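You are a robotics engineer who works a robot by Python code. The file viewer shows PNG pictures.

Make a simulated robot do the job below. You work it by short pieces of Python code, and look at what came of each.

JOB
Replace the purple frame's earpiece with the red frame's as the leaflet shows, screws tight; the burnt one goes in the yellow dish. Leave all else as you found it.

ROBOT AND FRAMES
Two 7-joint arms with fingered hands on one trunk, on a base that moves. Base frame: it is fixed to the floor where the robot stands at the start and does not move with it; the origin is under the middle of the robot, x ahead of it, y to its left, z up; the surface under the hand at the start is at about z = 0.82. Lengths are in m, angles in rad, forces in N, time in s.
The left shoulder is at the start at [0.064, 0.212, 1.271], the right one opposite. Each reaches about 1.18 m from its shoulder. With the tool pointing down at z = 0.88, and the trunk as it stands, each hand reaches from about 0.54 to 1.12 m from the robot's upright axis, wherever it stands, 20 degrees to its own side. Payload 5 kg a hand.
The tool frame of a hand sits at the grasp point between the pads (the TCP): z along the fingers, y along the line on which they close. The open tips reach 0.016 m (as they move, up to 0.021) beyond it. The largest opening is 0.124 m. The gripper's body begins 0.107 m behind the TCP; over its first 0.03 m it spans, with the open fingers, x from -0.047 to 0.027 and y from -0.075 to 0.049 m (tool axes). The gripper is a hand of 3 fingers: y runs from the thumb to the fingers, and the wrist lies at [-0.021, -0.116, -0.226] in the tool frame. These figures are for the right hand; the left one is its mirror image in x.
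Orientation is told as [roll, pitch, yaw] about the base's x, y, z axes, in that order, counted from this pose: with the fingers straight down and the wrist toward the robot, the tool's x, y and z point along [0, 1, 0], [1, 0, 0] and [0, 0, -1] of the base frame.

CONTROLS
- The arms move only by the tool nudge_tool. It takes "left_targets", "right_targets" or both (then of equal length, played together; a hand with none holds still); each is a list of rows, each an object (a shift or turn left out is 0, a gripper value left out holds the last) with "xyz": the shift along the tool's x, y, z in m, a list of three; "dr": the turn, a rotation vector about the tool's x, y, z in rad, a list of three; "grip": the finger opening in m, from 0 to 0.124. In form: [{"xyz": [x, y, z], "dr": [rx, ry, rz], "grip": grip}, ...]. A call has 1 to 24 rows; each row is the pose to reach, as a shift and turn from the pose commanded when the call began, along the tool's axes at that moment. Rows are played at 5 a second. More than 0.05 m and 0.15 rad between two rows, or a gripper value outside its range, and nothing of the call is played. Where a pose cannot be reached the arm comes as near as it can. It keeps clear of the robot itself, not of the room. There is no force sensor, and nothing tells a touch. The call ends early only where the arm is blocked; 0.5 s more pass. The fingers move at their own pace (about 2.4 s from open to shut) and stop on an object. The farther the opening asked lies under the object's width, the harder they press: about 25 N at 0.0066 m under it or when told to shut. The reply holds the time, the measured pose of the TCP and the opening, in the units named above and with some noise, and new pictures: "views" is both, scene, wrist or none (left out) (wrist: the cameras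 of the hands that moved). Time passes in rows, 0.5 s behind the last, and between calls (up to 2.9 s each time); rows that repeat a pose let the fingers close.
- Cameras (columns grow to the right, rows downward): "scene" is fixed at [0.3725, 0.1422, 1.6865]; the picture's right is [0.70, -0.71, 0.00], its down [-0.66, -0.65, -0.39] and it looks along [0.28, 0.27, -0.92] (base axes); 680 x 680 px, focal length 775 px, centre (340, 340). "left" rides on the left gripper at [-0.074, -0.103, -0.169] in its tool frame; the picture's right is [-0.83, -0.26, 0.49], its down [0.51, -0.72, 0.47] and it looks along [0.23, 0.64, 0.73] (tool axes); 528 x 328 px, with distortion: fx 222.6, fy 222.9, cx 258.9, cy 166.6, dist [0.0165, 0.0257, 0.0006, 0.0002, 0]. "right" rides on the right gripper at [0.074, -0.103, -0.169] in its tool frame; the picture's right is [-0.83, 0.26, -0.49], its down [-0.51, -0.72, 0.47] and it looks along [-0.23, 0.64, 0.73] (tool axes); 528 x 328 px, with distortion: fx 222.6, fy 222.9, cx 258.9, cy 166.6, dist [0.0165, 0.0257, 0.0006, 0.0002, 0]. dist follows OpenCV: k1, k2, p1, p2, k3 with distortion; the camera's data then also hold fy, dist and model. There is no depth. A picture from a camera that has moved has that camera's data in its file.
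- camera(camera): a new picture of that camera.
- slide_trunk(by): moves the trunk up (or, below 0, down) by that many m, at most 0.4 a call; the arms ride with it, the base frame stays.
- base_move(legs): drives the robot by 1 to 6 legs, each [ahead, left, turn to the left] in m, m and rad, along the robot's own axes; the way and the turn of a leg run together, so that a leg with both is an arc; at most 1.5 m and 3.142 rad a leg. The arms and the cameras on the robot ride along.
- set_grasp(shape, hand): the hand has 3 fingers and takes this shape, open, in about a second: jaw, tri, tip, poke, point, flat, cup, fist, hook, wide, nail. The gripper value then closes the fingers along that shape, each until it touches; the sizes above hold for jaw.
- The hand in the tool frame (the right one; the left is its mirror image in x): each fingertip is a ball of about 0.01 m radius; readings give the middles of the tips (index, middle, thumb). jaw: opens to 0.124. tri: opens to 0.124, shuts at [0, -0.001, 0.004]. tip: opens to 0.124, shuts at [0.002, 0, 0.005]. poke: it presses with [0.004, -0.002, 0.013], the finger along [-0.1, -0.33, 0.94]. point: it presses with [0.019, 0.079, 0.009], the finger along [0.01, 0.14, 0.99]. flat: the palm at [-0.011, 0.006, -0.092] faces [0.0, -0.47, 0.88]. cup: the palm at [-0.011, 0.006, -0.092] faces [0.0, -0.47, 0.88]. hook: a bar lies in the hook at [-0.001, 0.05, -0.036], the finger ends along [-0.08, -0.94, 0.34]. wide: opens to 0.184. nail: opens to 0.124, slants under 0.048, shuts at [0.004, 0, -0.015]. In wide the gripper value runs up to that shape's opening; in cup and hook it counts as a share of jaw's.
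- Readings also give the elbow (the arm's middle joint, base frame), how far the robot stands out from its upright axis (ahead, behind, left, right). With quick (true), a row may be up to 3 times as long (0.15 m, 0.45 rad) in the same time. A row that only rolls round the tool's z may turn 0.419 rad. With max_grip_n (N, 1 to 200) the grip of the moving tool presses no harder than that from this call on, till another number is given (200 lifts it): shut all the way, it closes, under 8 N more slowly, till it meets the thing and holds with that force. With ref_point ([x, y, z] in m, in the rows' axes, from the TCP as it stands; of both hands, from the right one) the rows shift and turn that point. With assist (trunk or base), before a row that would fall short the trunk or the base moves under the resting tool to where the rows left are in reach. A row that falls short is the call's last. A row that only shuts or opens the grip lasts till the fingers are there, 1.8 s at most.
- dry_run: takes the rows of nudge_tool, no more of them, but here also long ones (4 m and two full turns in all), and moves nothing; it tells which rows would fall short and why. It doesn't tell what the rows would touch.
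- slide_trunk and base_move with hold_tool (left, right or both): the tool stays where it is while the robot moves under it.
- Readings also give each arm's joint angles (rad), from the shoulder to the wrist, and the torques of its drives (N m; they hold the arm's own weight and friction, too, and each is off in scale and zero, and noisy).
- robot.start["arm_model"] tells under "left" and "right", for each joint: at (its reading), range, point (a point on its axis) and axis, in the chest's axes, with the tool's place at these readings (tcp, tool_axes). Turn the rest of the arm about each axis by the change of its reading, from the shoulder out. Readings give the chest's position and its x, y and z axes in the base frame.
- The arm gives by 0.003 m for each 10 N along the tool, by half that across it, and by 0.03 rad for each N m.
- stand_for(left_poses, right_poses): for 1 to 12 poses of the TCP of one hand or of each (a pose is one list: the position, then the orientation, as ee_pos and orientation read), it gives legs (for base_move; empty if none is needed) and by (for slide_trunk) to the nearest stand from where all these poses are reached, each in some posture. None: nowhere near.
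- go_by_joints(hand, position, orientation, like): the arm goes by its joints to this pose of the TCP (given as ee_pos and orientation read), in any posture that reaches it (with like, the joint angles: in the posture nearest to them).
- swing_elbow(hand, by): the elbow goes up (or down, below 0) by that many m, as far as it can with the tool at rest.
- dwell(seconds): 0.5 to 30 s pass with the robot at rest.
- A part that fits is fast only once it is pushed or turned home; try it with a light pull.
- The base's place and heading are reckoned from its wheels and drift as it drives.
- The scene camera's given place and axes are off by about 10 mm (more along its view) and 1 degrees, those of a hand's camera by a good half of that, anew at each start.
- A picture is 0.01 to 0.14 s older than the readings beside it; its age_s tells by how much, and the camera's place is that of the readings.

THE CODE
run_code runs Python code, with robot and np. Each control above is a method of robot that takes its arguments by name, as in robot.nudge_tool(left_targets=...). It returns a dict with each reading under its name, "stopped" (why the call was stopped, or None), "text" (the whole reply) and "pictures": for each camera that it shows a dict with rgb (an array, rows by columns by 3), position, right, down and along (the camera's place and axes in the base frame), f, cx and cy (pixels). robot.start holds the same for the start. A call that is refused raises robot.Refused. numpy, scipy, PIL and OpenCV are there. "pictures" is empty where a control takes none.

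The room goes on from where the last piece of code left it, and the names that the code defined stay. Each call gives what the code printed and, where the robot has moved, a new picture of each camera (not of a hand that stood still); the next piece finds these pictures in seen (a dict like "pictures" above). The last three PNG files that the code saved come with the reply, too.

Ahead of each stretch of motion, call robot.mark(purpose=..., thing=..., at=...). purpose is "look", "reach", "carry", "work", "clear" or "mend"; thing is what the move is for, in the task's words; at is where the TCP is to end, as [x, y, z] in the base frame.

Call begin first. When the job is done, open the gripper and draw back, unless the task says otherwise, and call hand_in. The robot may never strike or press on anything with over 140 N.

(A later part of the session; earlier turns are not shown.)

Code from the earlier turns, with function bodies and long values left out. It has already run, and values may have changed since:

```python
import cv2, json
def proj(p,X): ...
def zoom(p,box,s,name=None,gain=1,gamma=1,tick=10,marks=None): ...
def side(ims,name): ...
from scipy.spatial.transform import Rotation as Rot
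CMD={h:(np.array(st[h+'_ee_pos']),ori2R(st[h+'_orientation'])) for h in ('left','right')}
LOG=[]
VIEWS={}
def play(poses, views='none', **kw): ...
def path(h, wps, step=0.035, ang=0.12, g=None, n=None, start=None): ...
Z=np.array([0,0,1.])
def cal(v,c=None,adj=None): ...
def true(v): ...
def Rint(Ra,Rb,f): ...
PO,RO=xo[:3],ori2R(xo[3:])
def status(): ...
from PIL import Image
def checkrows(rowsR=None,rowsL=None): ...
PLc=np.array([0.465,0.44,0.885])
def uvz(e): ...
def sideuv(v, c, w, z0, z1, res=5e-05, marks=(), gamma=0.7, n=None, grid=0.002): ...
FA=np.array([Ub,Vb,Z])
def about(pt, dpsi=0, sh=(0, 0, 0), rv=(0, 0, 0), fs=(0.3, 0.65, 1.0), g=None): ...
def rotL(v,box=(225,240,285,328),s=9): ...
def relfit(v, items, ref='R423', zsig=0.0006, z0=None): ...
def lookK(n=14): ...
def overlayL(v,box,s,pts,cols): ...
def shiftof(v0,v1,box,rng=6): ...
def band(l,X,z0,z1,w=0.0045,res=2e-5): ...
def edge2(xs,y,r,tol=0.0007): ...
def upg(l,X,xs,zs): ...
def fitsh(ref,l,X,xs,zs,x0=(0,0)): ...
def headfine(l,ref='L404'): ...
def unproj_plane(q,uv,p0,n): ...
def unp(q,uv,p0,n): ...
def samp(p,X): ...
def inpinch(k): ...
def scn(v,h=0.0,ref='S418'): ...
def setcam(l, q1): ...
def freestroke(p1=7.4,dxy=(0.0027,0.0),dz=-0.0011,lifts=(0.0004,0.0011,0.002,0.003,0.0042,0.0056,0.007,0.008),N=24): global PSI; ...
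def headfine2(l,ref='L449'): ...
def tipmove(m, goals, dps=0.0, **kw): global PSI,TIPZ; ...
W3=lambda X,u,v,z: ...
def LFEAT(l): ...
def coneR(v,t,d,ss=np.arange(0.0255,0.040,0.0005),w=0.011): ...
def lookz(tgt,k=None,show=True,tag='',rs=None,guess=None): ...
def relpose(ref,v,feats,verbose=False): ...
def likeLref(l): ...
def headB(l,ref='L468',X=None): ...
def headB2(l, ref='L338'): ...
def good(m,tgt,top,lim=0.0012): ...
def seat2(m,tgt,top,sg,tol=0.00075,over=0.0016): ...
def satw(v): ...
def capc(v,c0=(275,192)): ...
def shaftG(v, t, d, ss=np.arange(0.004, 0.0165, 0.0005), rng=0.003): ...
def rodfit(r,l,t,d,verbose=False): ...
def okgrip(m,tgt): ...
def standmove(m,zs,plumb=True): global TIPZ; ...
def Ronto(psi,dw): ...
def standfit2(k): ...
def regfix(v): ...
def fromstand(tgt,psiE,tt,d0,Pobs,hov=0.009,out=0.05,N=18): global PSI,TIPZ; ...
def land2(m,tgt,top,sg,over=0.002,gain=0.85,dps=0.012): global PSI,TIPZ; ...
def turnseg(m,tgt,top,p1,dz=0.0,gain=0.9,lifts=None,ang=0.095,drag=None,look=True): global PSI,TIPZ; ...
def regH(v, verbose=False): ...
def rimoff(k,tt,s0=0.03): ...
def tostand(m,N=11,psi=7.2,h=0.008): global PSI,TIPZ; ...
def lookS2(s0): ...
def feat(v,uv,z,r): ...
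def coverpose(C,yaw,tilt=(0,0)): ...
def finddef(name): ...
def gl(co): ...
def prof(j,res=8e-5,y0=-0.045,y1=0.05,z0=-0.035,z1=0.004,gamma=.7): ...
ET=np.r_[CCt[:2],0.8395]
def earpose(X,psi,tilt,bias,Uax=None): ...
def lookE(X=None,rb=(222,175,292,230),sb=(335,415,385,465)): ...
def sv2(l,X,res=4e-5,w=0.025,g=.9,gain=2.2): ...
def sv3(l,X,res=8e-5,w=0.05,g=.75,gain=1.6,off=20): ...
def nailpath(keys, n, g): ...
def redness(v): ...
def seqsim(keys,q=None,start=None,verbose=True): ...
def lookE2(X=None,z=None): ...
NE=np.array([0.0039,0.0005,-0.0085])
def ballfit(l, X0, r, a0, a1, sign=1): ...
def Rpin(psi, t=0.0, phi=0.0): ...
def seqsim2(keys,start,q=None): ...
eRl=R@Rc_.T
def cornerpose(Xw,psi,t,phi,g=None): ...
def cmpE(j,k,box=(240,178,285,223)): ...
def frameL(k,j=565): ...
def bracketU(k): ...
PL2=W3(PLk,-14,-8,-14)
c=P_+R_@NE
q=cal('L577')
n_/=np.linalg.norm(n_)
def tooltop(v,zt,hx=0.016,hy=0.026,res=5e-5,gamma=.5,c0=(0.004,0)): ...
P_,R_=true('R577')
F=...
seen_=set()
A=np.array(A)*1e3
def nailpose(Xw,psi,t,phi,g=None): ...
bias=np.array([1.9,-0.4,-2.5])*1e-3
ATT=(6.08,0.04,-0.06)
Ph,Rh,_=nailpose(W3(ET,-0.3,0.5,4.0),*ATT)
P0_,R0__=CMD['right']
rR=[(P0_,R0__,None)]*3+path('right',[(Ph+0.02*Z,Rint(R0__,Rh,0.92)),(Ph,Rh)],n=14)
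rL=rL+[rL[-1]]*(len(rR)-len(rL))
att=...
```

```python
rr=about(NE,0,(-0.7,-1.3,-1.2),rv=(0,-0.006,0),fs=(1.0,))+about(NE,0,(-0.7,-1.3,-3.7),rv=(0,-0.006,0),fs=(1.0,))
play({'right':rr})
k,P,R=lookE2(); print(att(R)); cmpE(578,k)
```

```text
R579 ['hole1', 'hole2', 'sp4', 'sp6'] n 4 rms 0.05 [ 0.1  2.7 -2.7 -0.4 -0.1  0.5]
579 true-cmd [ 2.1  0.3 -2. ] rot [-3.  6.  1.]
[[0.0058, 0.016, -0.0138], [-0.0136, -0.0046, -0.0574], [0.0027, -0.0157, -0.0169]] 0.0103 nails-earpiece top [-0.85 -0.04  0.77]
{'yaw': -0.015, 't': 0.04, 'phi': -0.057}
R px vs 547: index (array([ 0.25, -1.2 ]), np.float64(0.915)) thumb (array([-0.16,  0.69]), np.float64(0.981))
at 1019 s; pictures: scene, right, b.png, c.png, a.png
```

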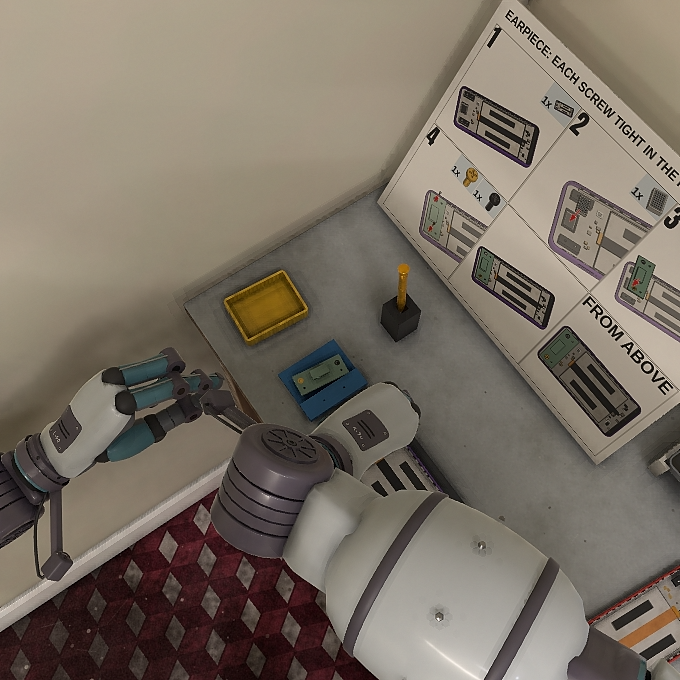

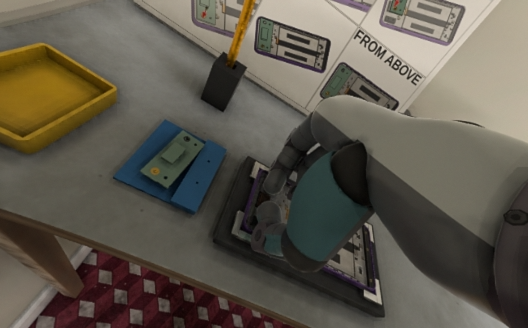

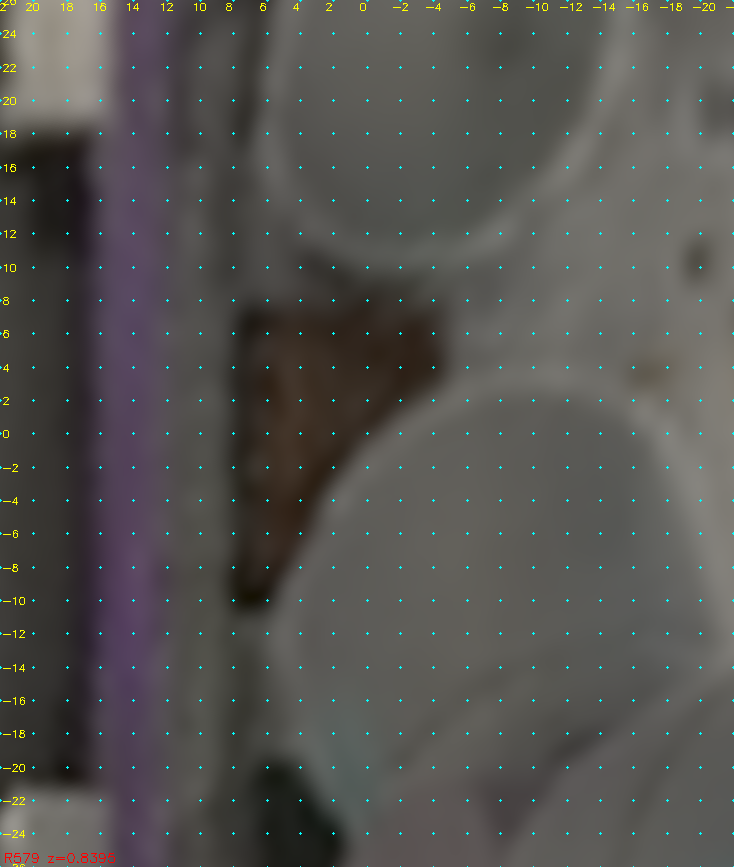

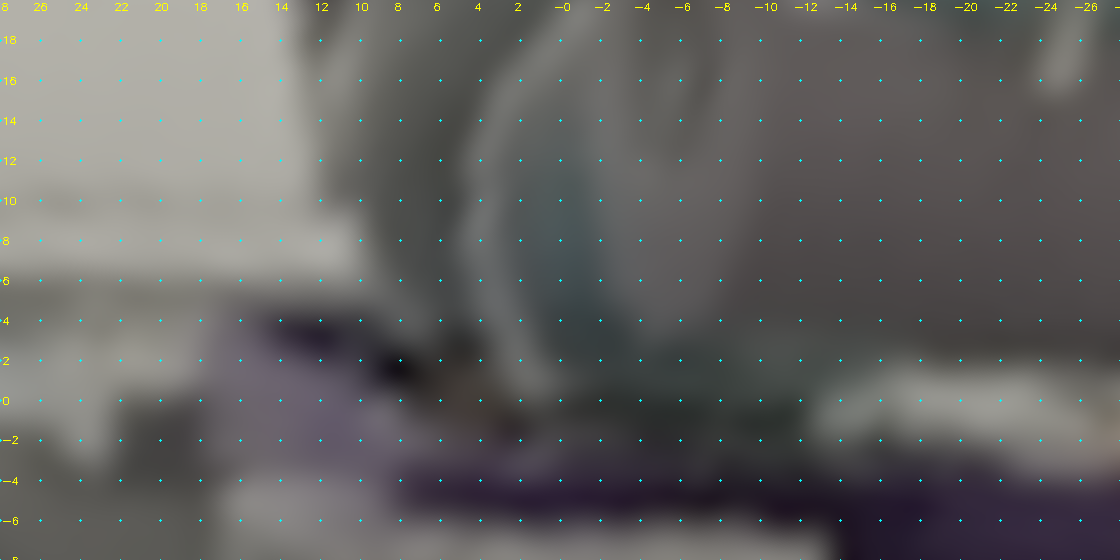

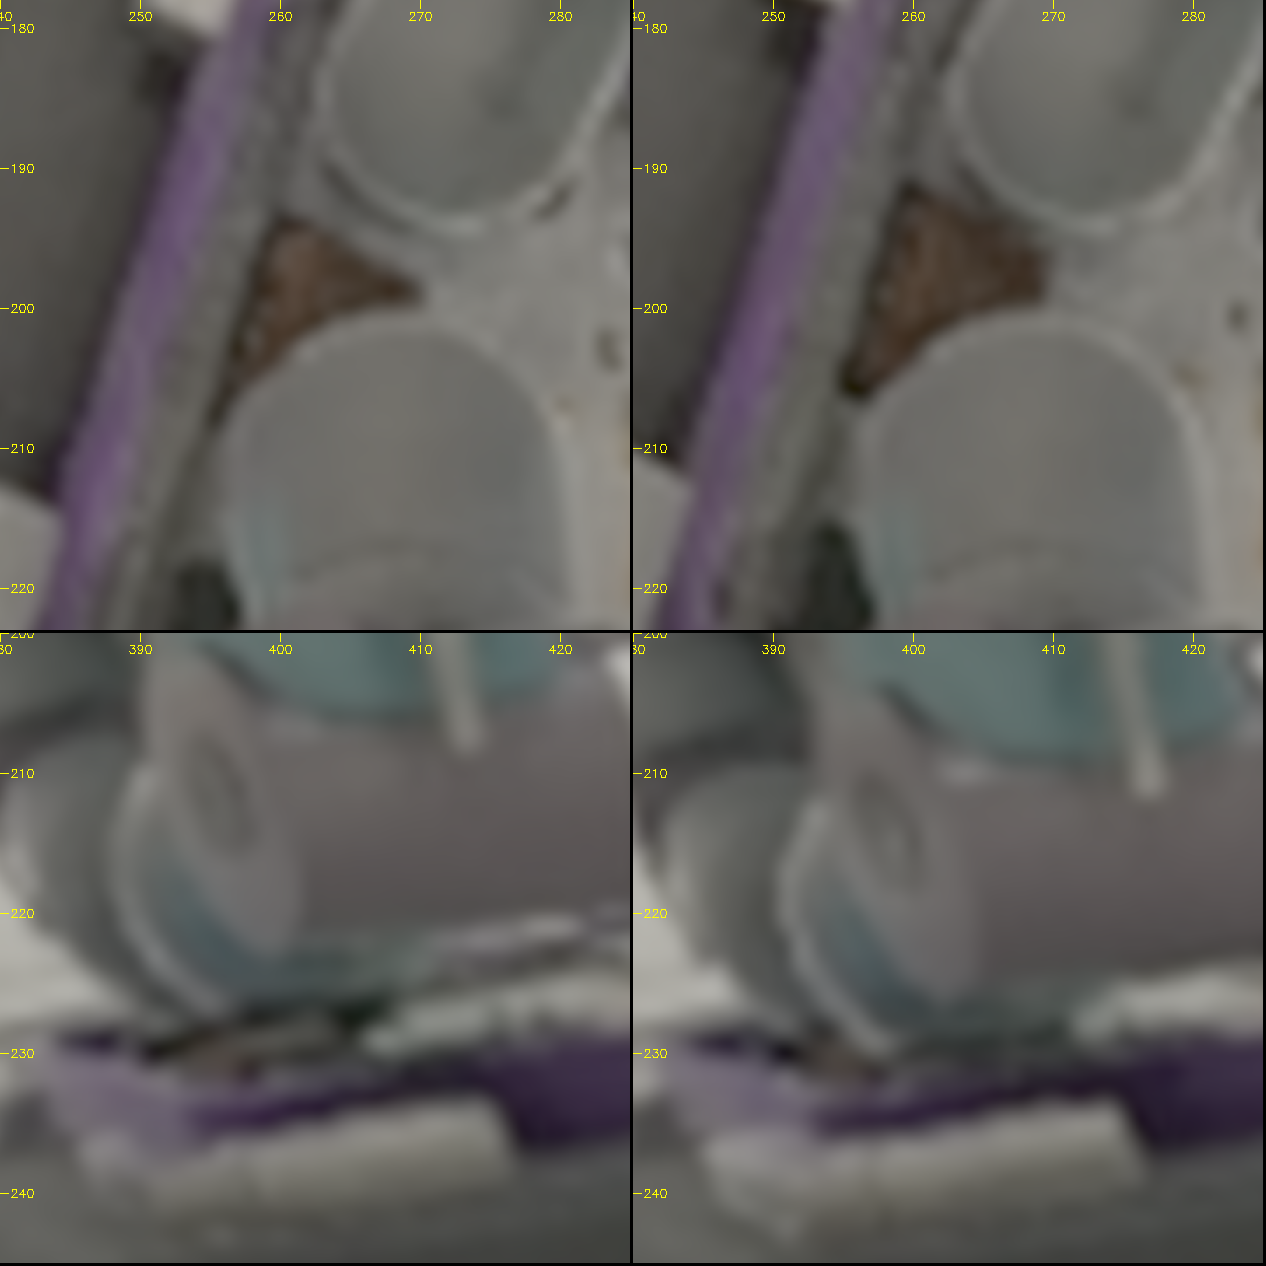

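```python
def fpx(j,k): print('px vs %d:'%j,*['%s %s'%(nm,np.round(shiftof('R%d'%j,'R%d'%k,box_,rng=5)[0],2)) for nm,box_ in dict(index=(264,176,284,193),thumb=(258,200,282,222)).items()])
fpx(578,579); print([v for k_,v in LOG[-2].items() if 'torq' in k_ and 'right' in k_],[v for k_,v in LOG[-1].items() if 'torq' in k_ and 'right' in k_])
play({'right':about(NE,0,(0,0.7,-1.4),fs=(1.0,))})
k,P,R=lookE2(); print(att(R)); cmpE(579,k); fpx(578,k); print([v for k_,v in LOG[-1].items() if 'torq' in k_ and 'right' in k_])
```

```text
px vs 578: index [0.04 0.02] thumb [-0.06  0.12]
[[39.5, -4.17, 18.66, 3.98, -0.96, 0.6, 0.42]] [[38.77, -4.95, 19.63, 3.71, -1.1, 0.58, 0.22]]
R580 ['hole1', 'hole2', 'sp4', 'sp6'] n 4 rms 0.06 [ 0.7  3.5 -3.  -0.3 -0.   0.4]
580 true-cmd [ 1.6  0.5 -1.4] rot [-2.  7.  2.]
[[0.0058, 0.016, -0.0138], [-0.0136, -0.0046, -0.0574], [0.0033, -0.0158, -0.0169]] 0.0104 nails-earpiece top [-1.39  0.72 -0.01]
{'yaw': -0.014, 't': 0.039, 'phi': -0.057}
R px vs 547: index (array([ 0.31, -1.34]), np.float64(0.906)) thumb (array([0.32, 0.09]), np.float64(0.977))
px vs 578: index [ 0.13 -0.1 ] thumb [ 0.3  -0.45]
[[36.82, -3.38, 17.14, 4.0, -0.74, 0.39, 0.2]]
at 1020 s; pictures: scene, b.png, c.png, a.png
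```

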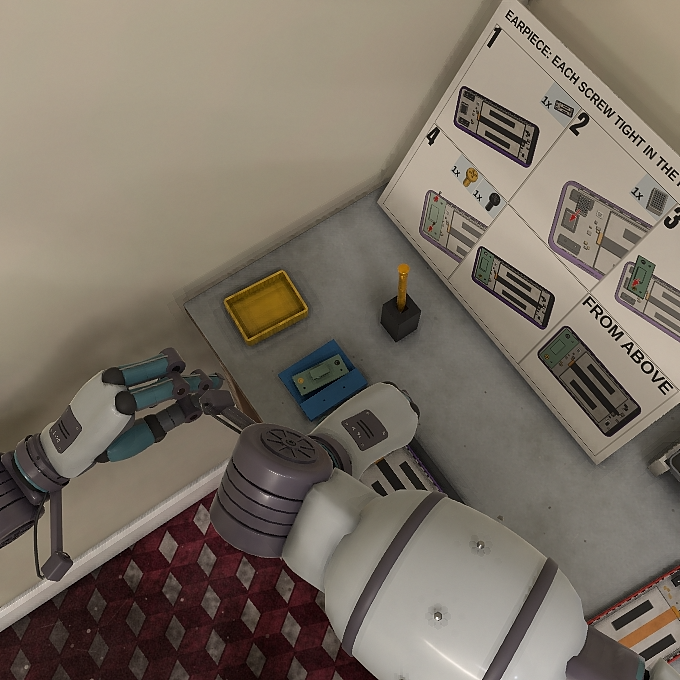

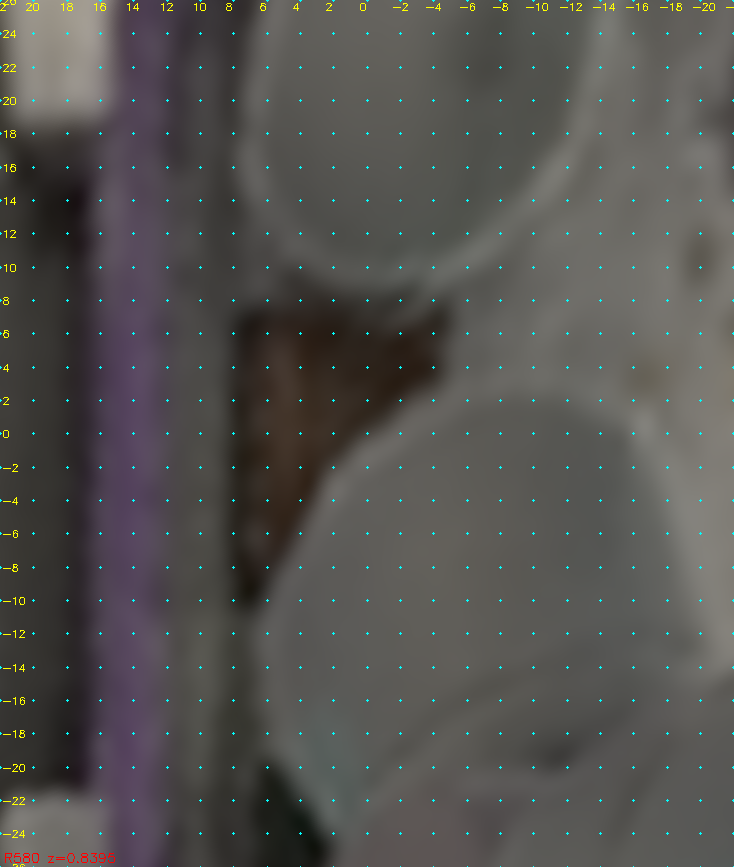

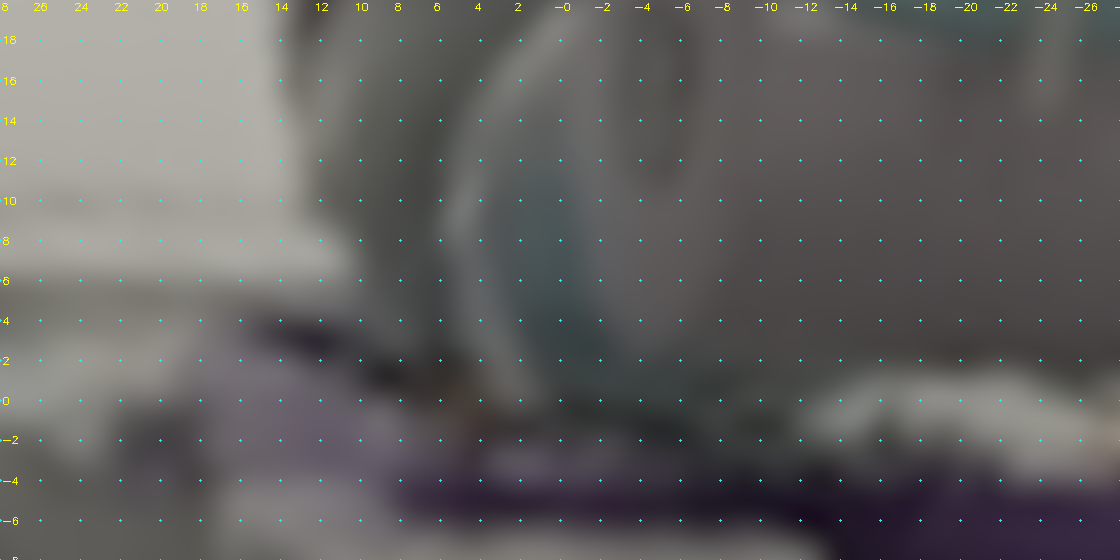

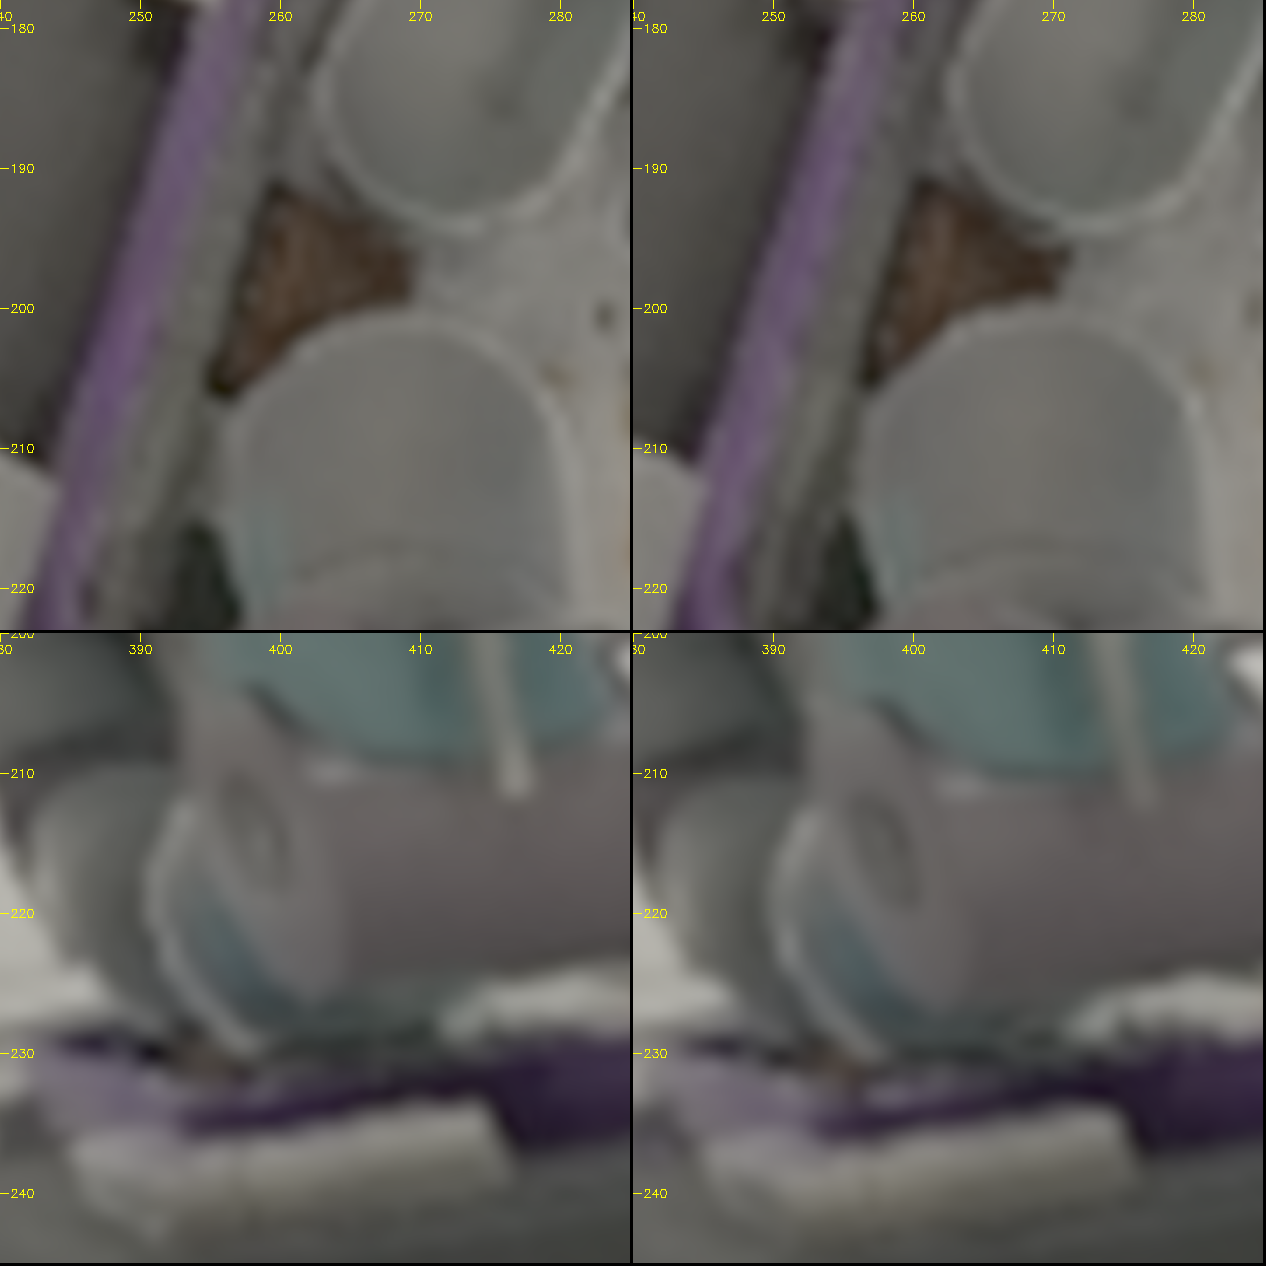

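```python
robot.mark(purpose='work',thing='burnt earpiece',at=[round(float(x),4) for x in CMD['right'][0]])
rr=about(NE,0,(0.8,0,-0.1),fs=(1.0,)); play({'right':rr+[(rr[0][0],rr[0][1],0.0)]},max_grip_n=5)
k,P,R=lookE2(); print(att(R)); cmpE(580,k); fpx(578,k); print([v for k_,v in LOG[-1].items() if 'torq' in k_ and 'right' in k_])
```

```text
R581 ['hole1', 'hole2', 'sp4', 'sp5', 'sp6'] n 5 rms 0.05 [ 1.   3.7 -2.  -0.2 -0.1  0.2]
581 true-cmd [ 2.   1.2 -1.4] rot [-3.  7.  3.]
[[0.0059, 0.0084, -0.0146], [-0.0132, -0.0041, -0.0583], [0.0016, -0.0129, -0.0168]] 0.0028 nails-earpiece top [-0.35  1.54 -0.07]
{'yaw': -0.013, 't': 0.039, 'phi': -0.055}
R px vs 547: index (array([-1.21,  3.62]), np.float64(0.88)) thumb (array([ 0.84, -1.6 ]), np.float64(0.934))
px vs 578: index [-1.59  5.13] thumb [ 0.92 -2.13]
[[38.52, -2.54, 16.44, 3.4, -1.33, 0.79, 0.37]]
at 1021 s; pictures: scene, right, b.png, c.png, a.png
```

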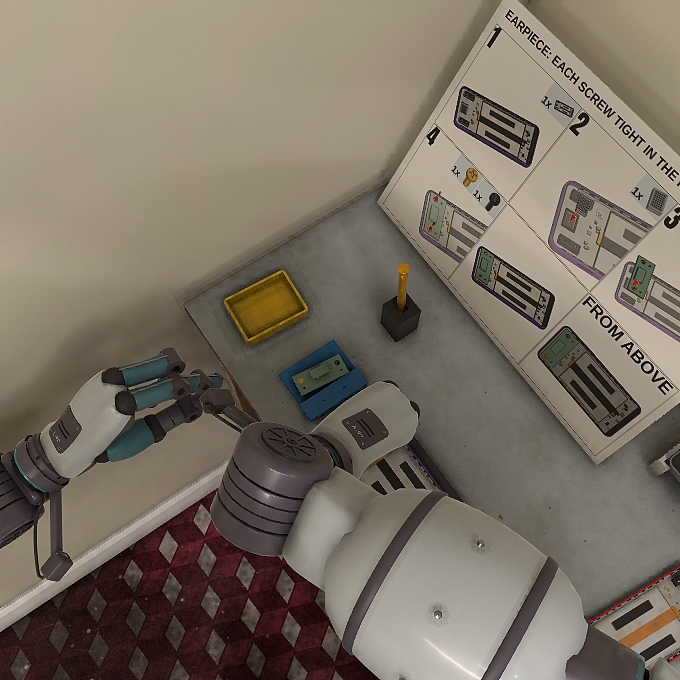

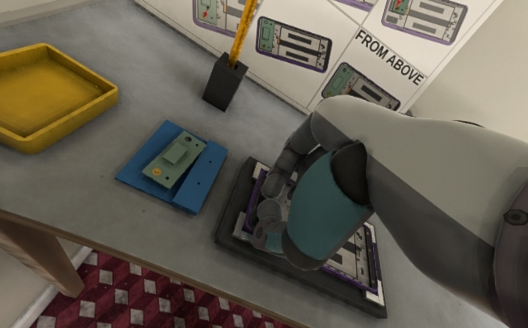

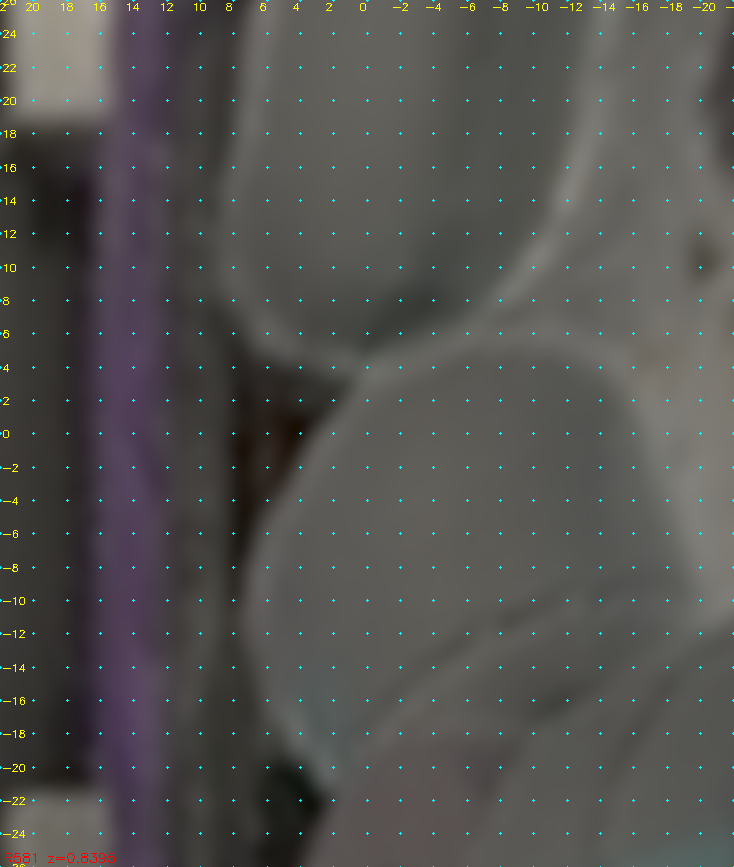

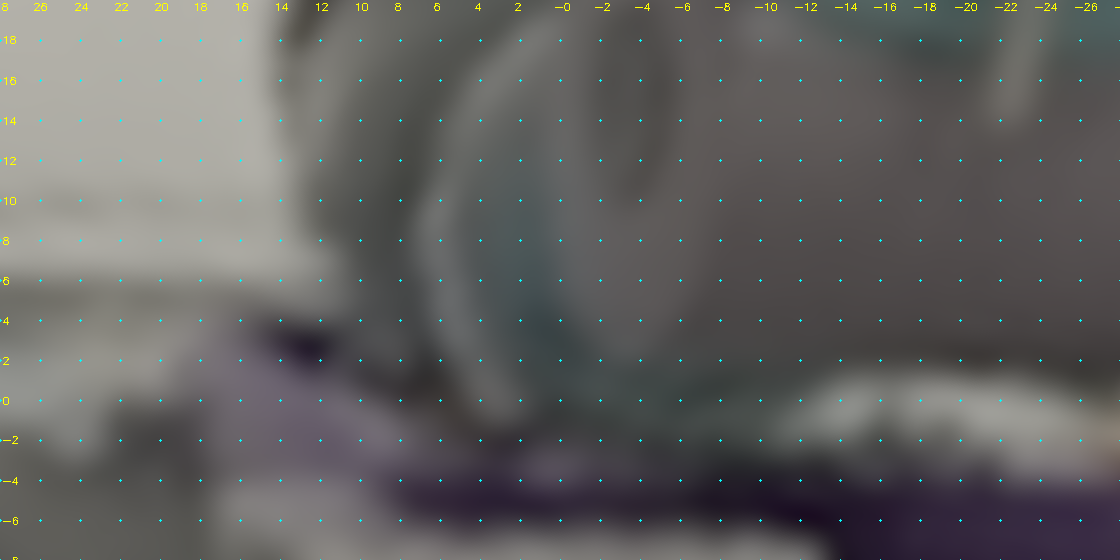

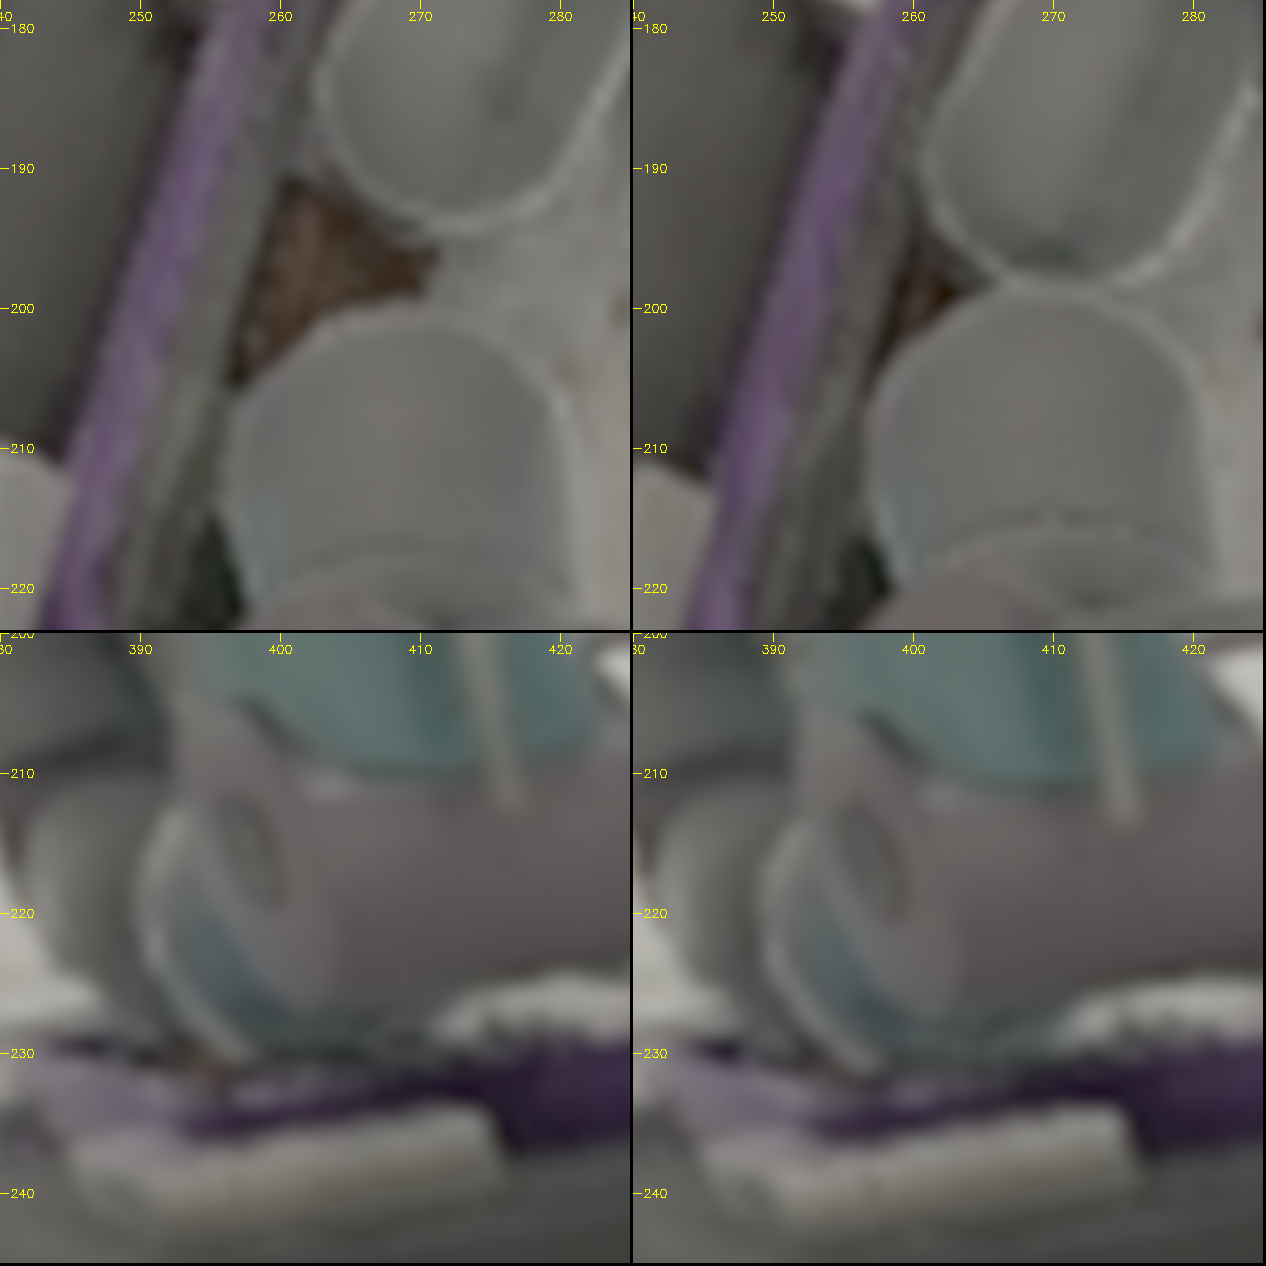

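```python
robot.mark(purpose='mend',thing='burnt earpiece',at=[round(float(x),4) for x in CMD['right'][0]+0.003*Z])
rr=about(NE,0,(0.0,-0.5,3.6),rv=(0,0.03,0),fs=(0.5,1.0,1.0,1.0),g=0.0106); play({'right':rr},max_grip_n=5)
k,P,R=lookE2(); print(att(R)); cmpE(581,k); fpx(578,k); print([v for k_,v in LOG[-1].items() if 'torq' in k_ and 'right' in k_])
```

```text
R582 ['hole1', 'hole2', 'sp4', 'sp5', 'sp6'] n 5 rms 0.07 [ 1.3  3.  -2.9 -0.3 -0.2  0.8]
582 true-cmd [ 2.4  1.2 -2.5] rot [4. 3. 4.]
[[0.0056, 0.0153, -0.0146], [-0.0128, -0.0036, -0.0569], [0.0026, -0.0155, -0.0167]] 0.01 nails-earpiece top [0.   1.06 2.4 ]
{'yaw': -0.013, 't': 0.012, 'phi': -0.063}
R px vs 547: index (array([ 0.24, -1.15]), np.float64(0.888)) thumb (array([-0.45,  0.44]), np.float64(0.973))
px vs 578: index [ 0.09 -0.  ] thumb [-0.42 -0.12]
[[38.79, -2.77, 18.25, 3.27, -1.07, 0.5, 0.31]]
at 1022 s; pictures: scene, right, b.png, c.png, a.png
```

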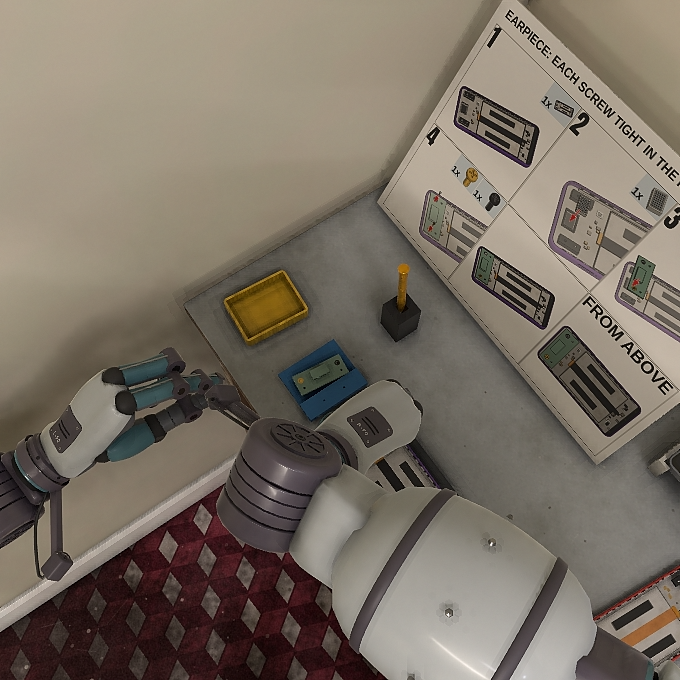

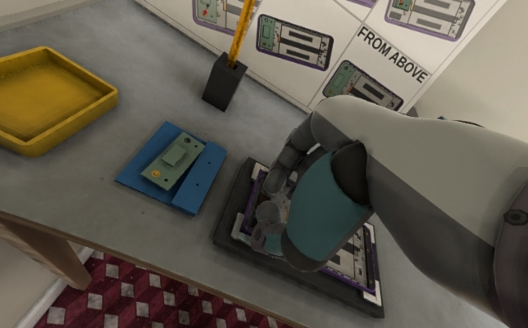

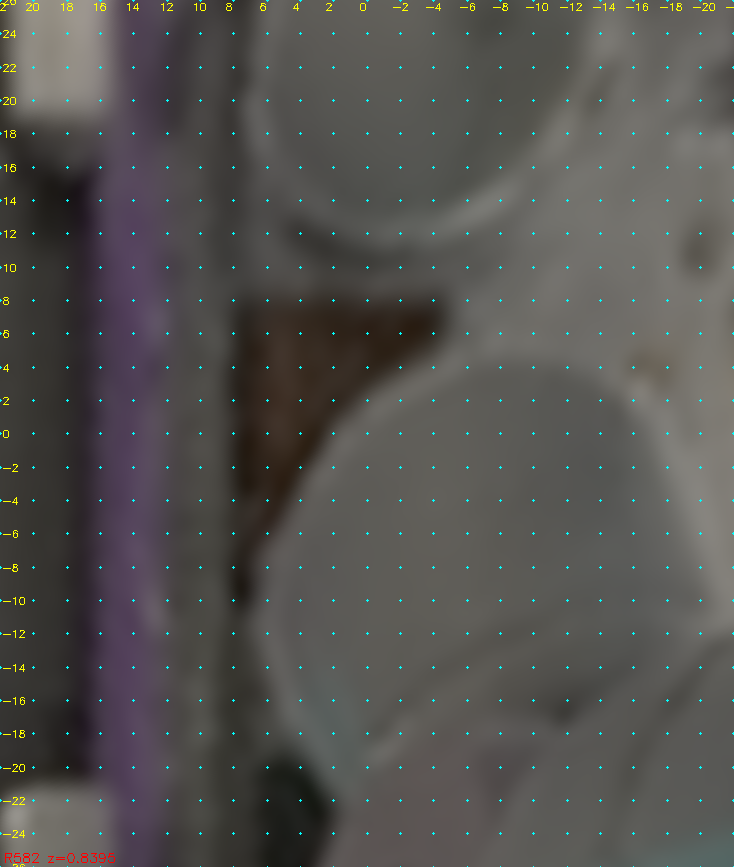

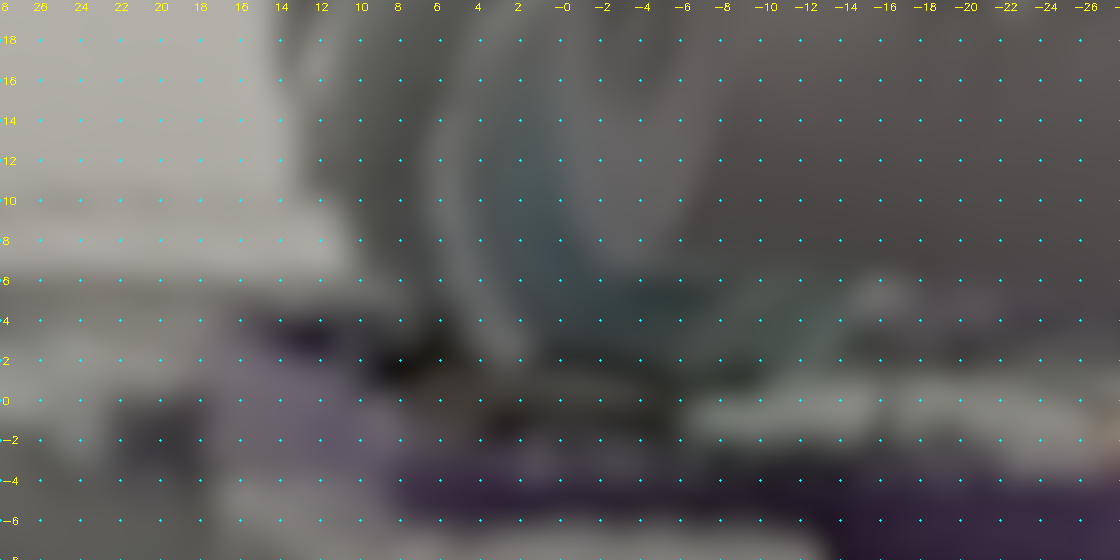

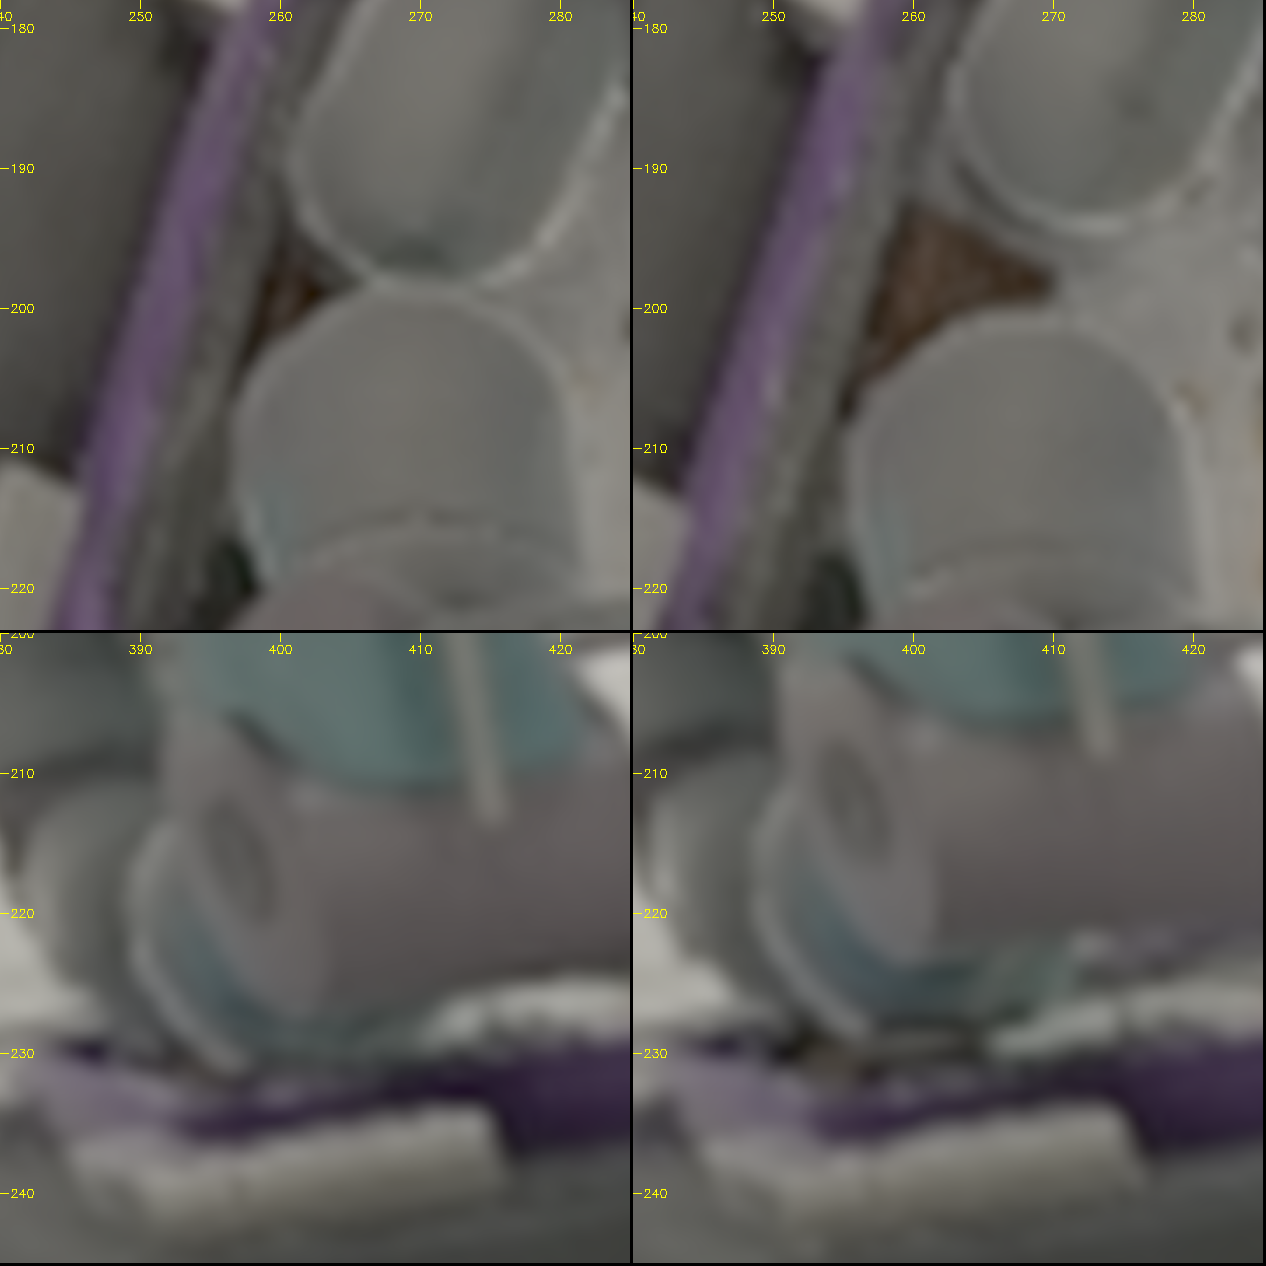

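```python
robot.mark(purpose='reach',thing='burnt earpiece',at=[round(float(x),4) for x in CMD['right'][0]-0.004*Z])
tq=lambda: [v for k_,v in LOG[-1].items() if 'torq' in k_ and 'right' in k_][0]
for dz,dv in ((-2.6,-0.6),(-1.0,0)):
    play({'right':about(NE,0,(0,dv,dz),fs=(1.0,))})
    k,P,R=lookE2(); fpx(582,k); print(tq())
cmpE(582,k)
```

```text
R583 ['hole1', 'hole2', 'sp4', 'sp5', 'sp6'] n 5 rms 0.07 [ 1.4  3.4 -2.7  0.1 -0.1 -0.2]
583 true-cmd [ 1.5  0.9 -2.4] rot [3. 3. 2.]
[[0.0068, 0.015, -0.0135], [-0.0128, -0.0036, -0.0569], [0.0026, -0.0155, -0.0167]] 0.0106 nails-earpiece top [-0.81  0.01 -0.05]
px vs 582: index [ 0.16 -0.22] thumb [ 0.27 -0.05]
[37.84, -3.42, 18.11, 3.64, -1.09, 0.41, 0.22]
R584 ['hole1', 'hole2', 'sp4', 'sp5', 'sp6'] n 5 rms 0.06 [ 1.1  3.4 -2.3  0.2 -0.  -0.2]
584 true-cmd [ 1.5  0.9 -1.3] rot [3. 3. 2.]
[[0.0055, 0.0156, -0.015], [-0.0128, -0.0036, -0.0569], [0.0026, -0.0155, -0.0167]] 0.0106 nails-earpiece top [-0.85 -0.02 -0.03]
px vs 582: index [ 0.16 -0.23] thumb [ 0.28 -0.05]
[37.81, -4.54, 17.36, 2.72, -0.95, 0.38, 0.21]
R px vs 547: index (array([ 0.36, -1.33]), np.float64(0.908)) thumb (array([-0.2 ,  0.38]), np.float64(0.979))
at 1023 s; pictures: scene, b.png, c.png, a.png
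```

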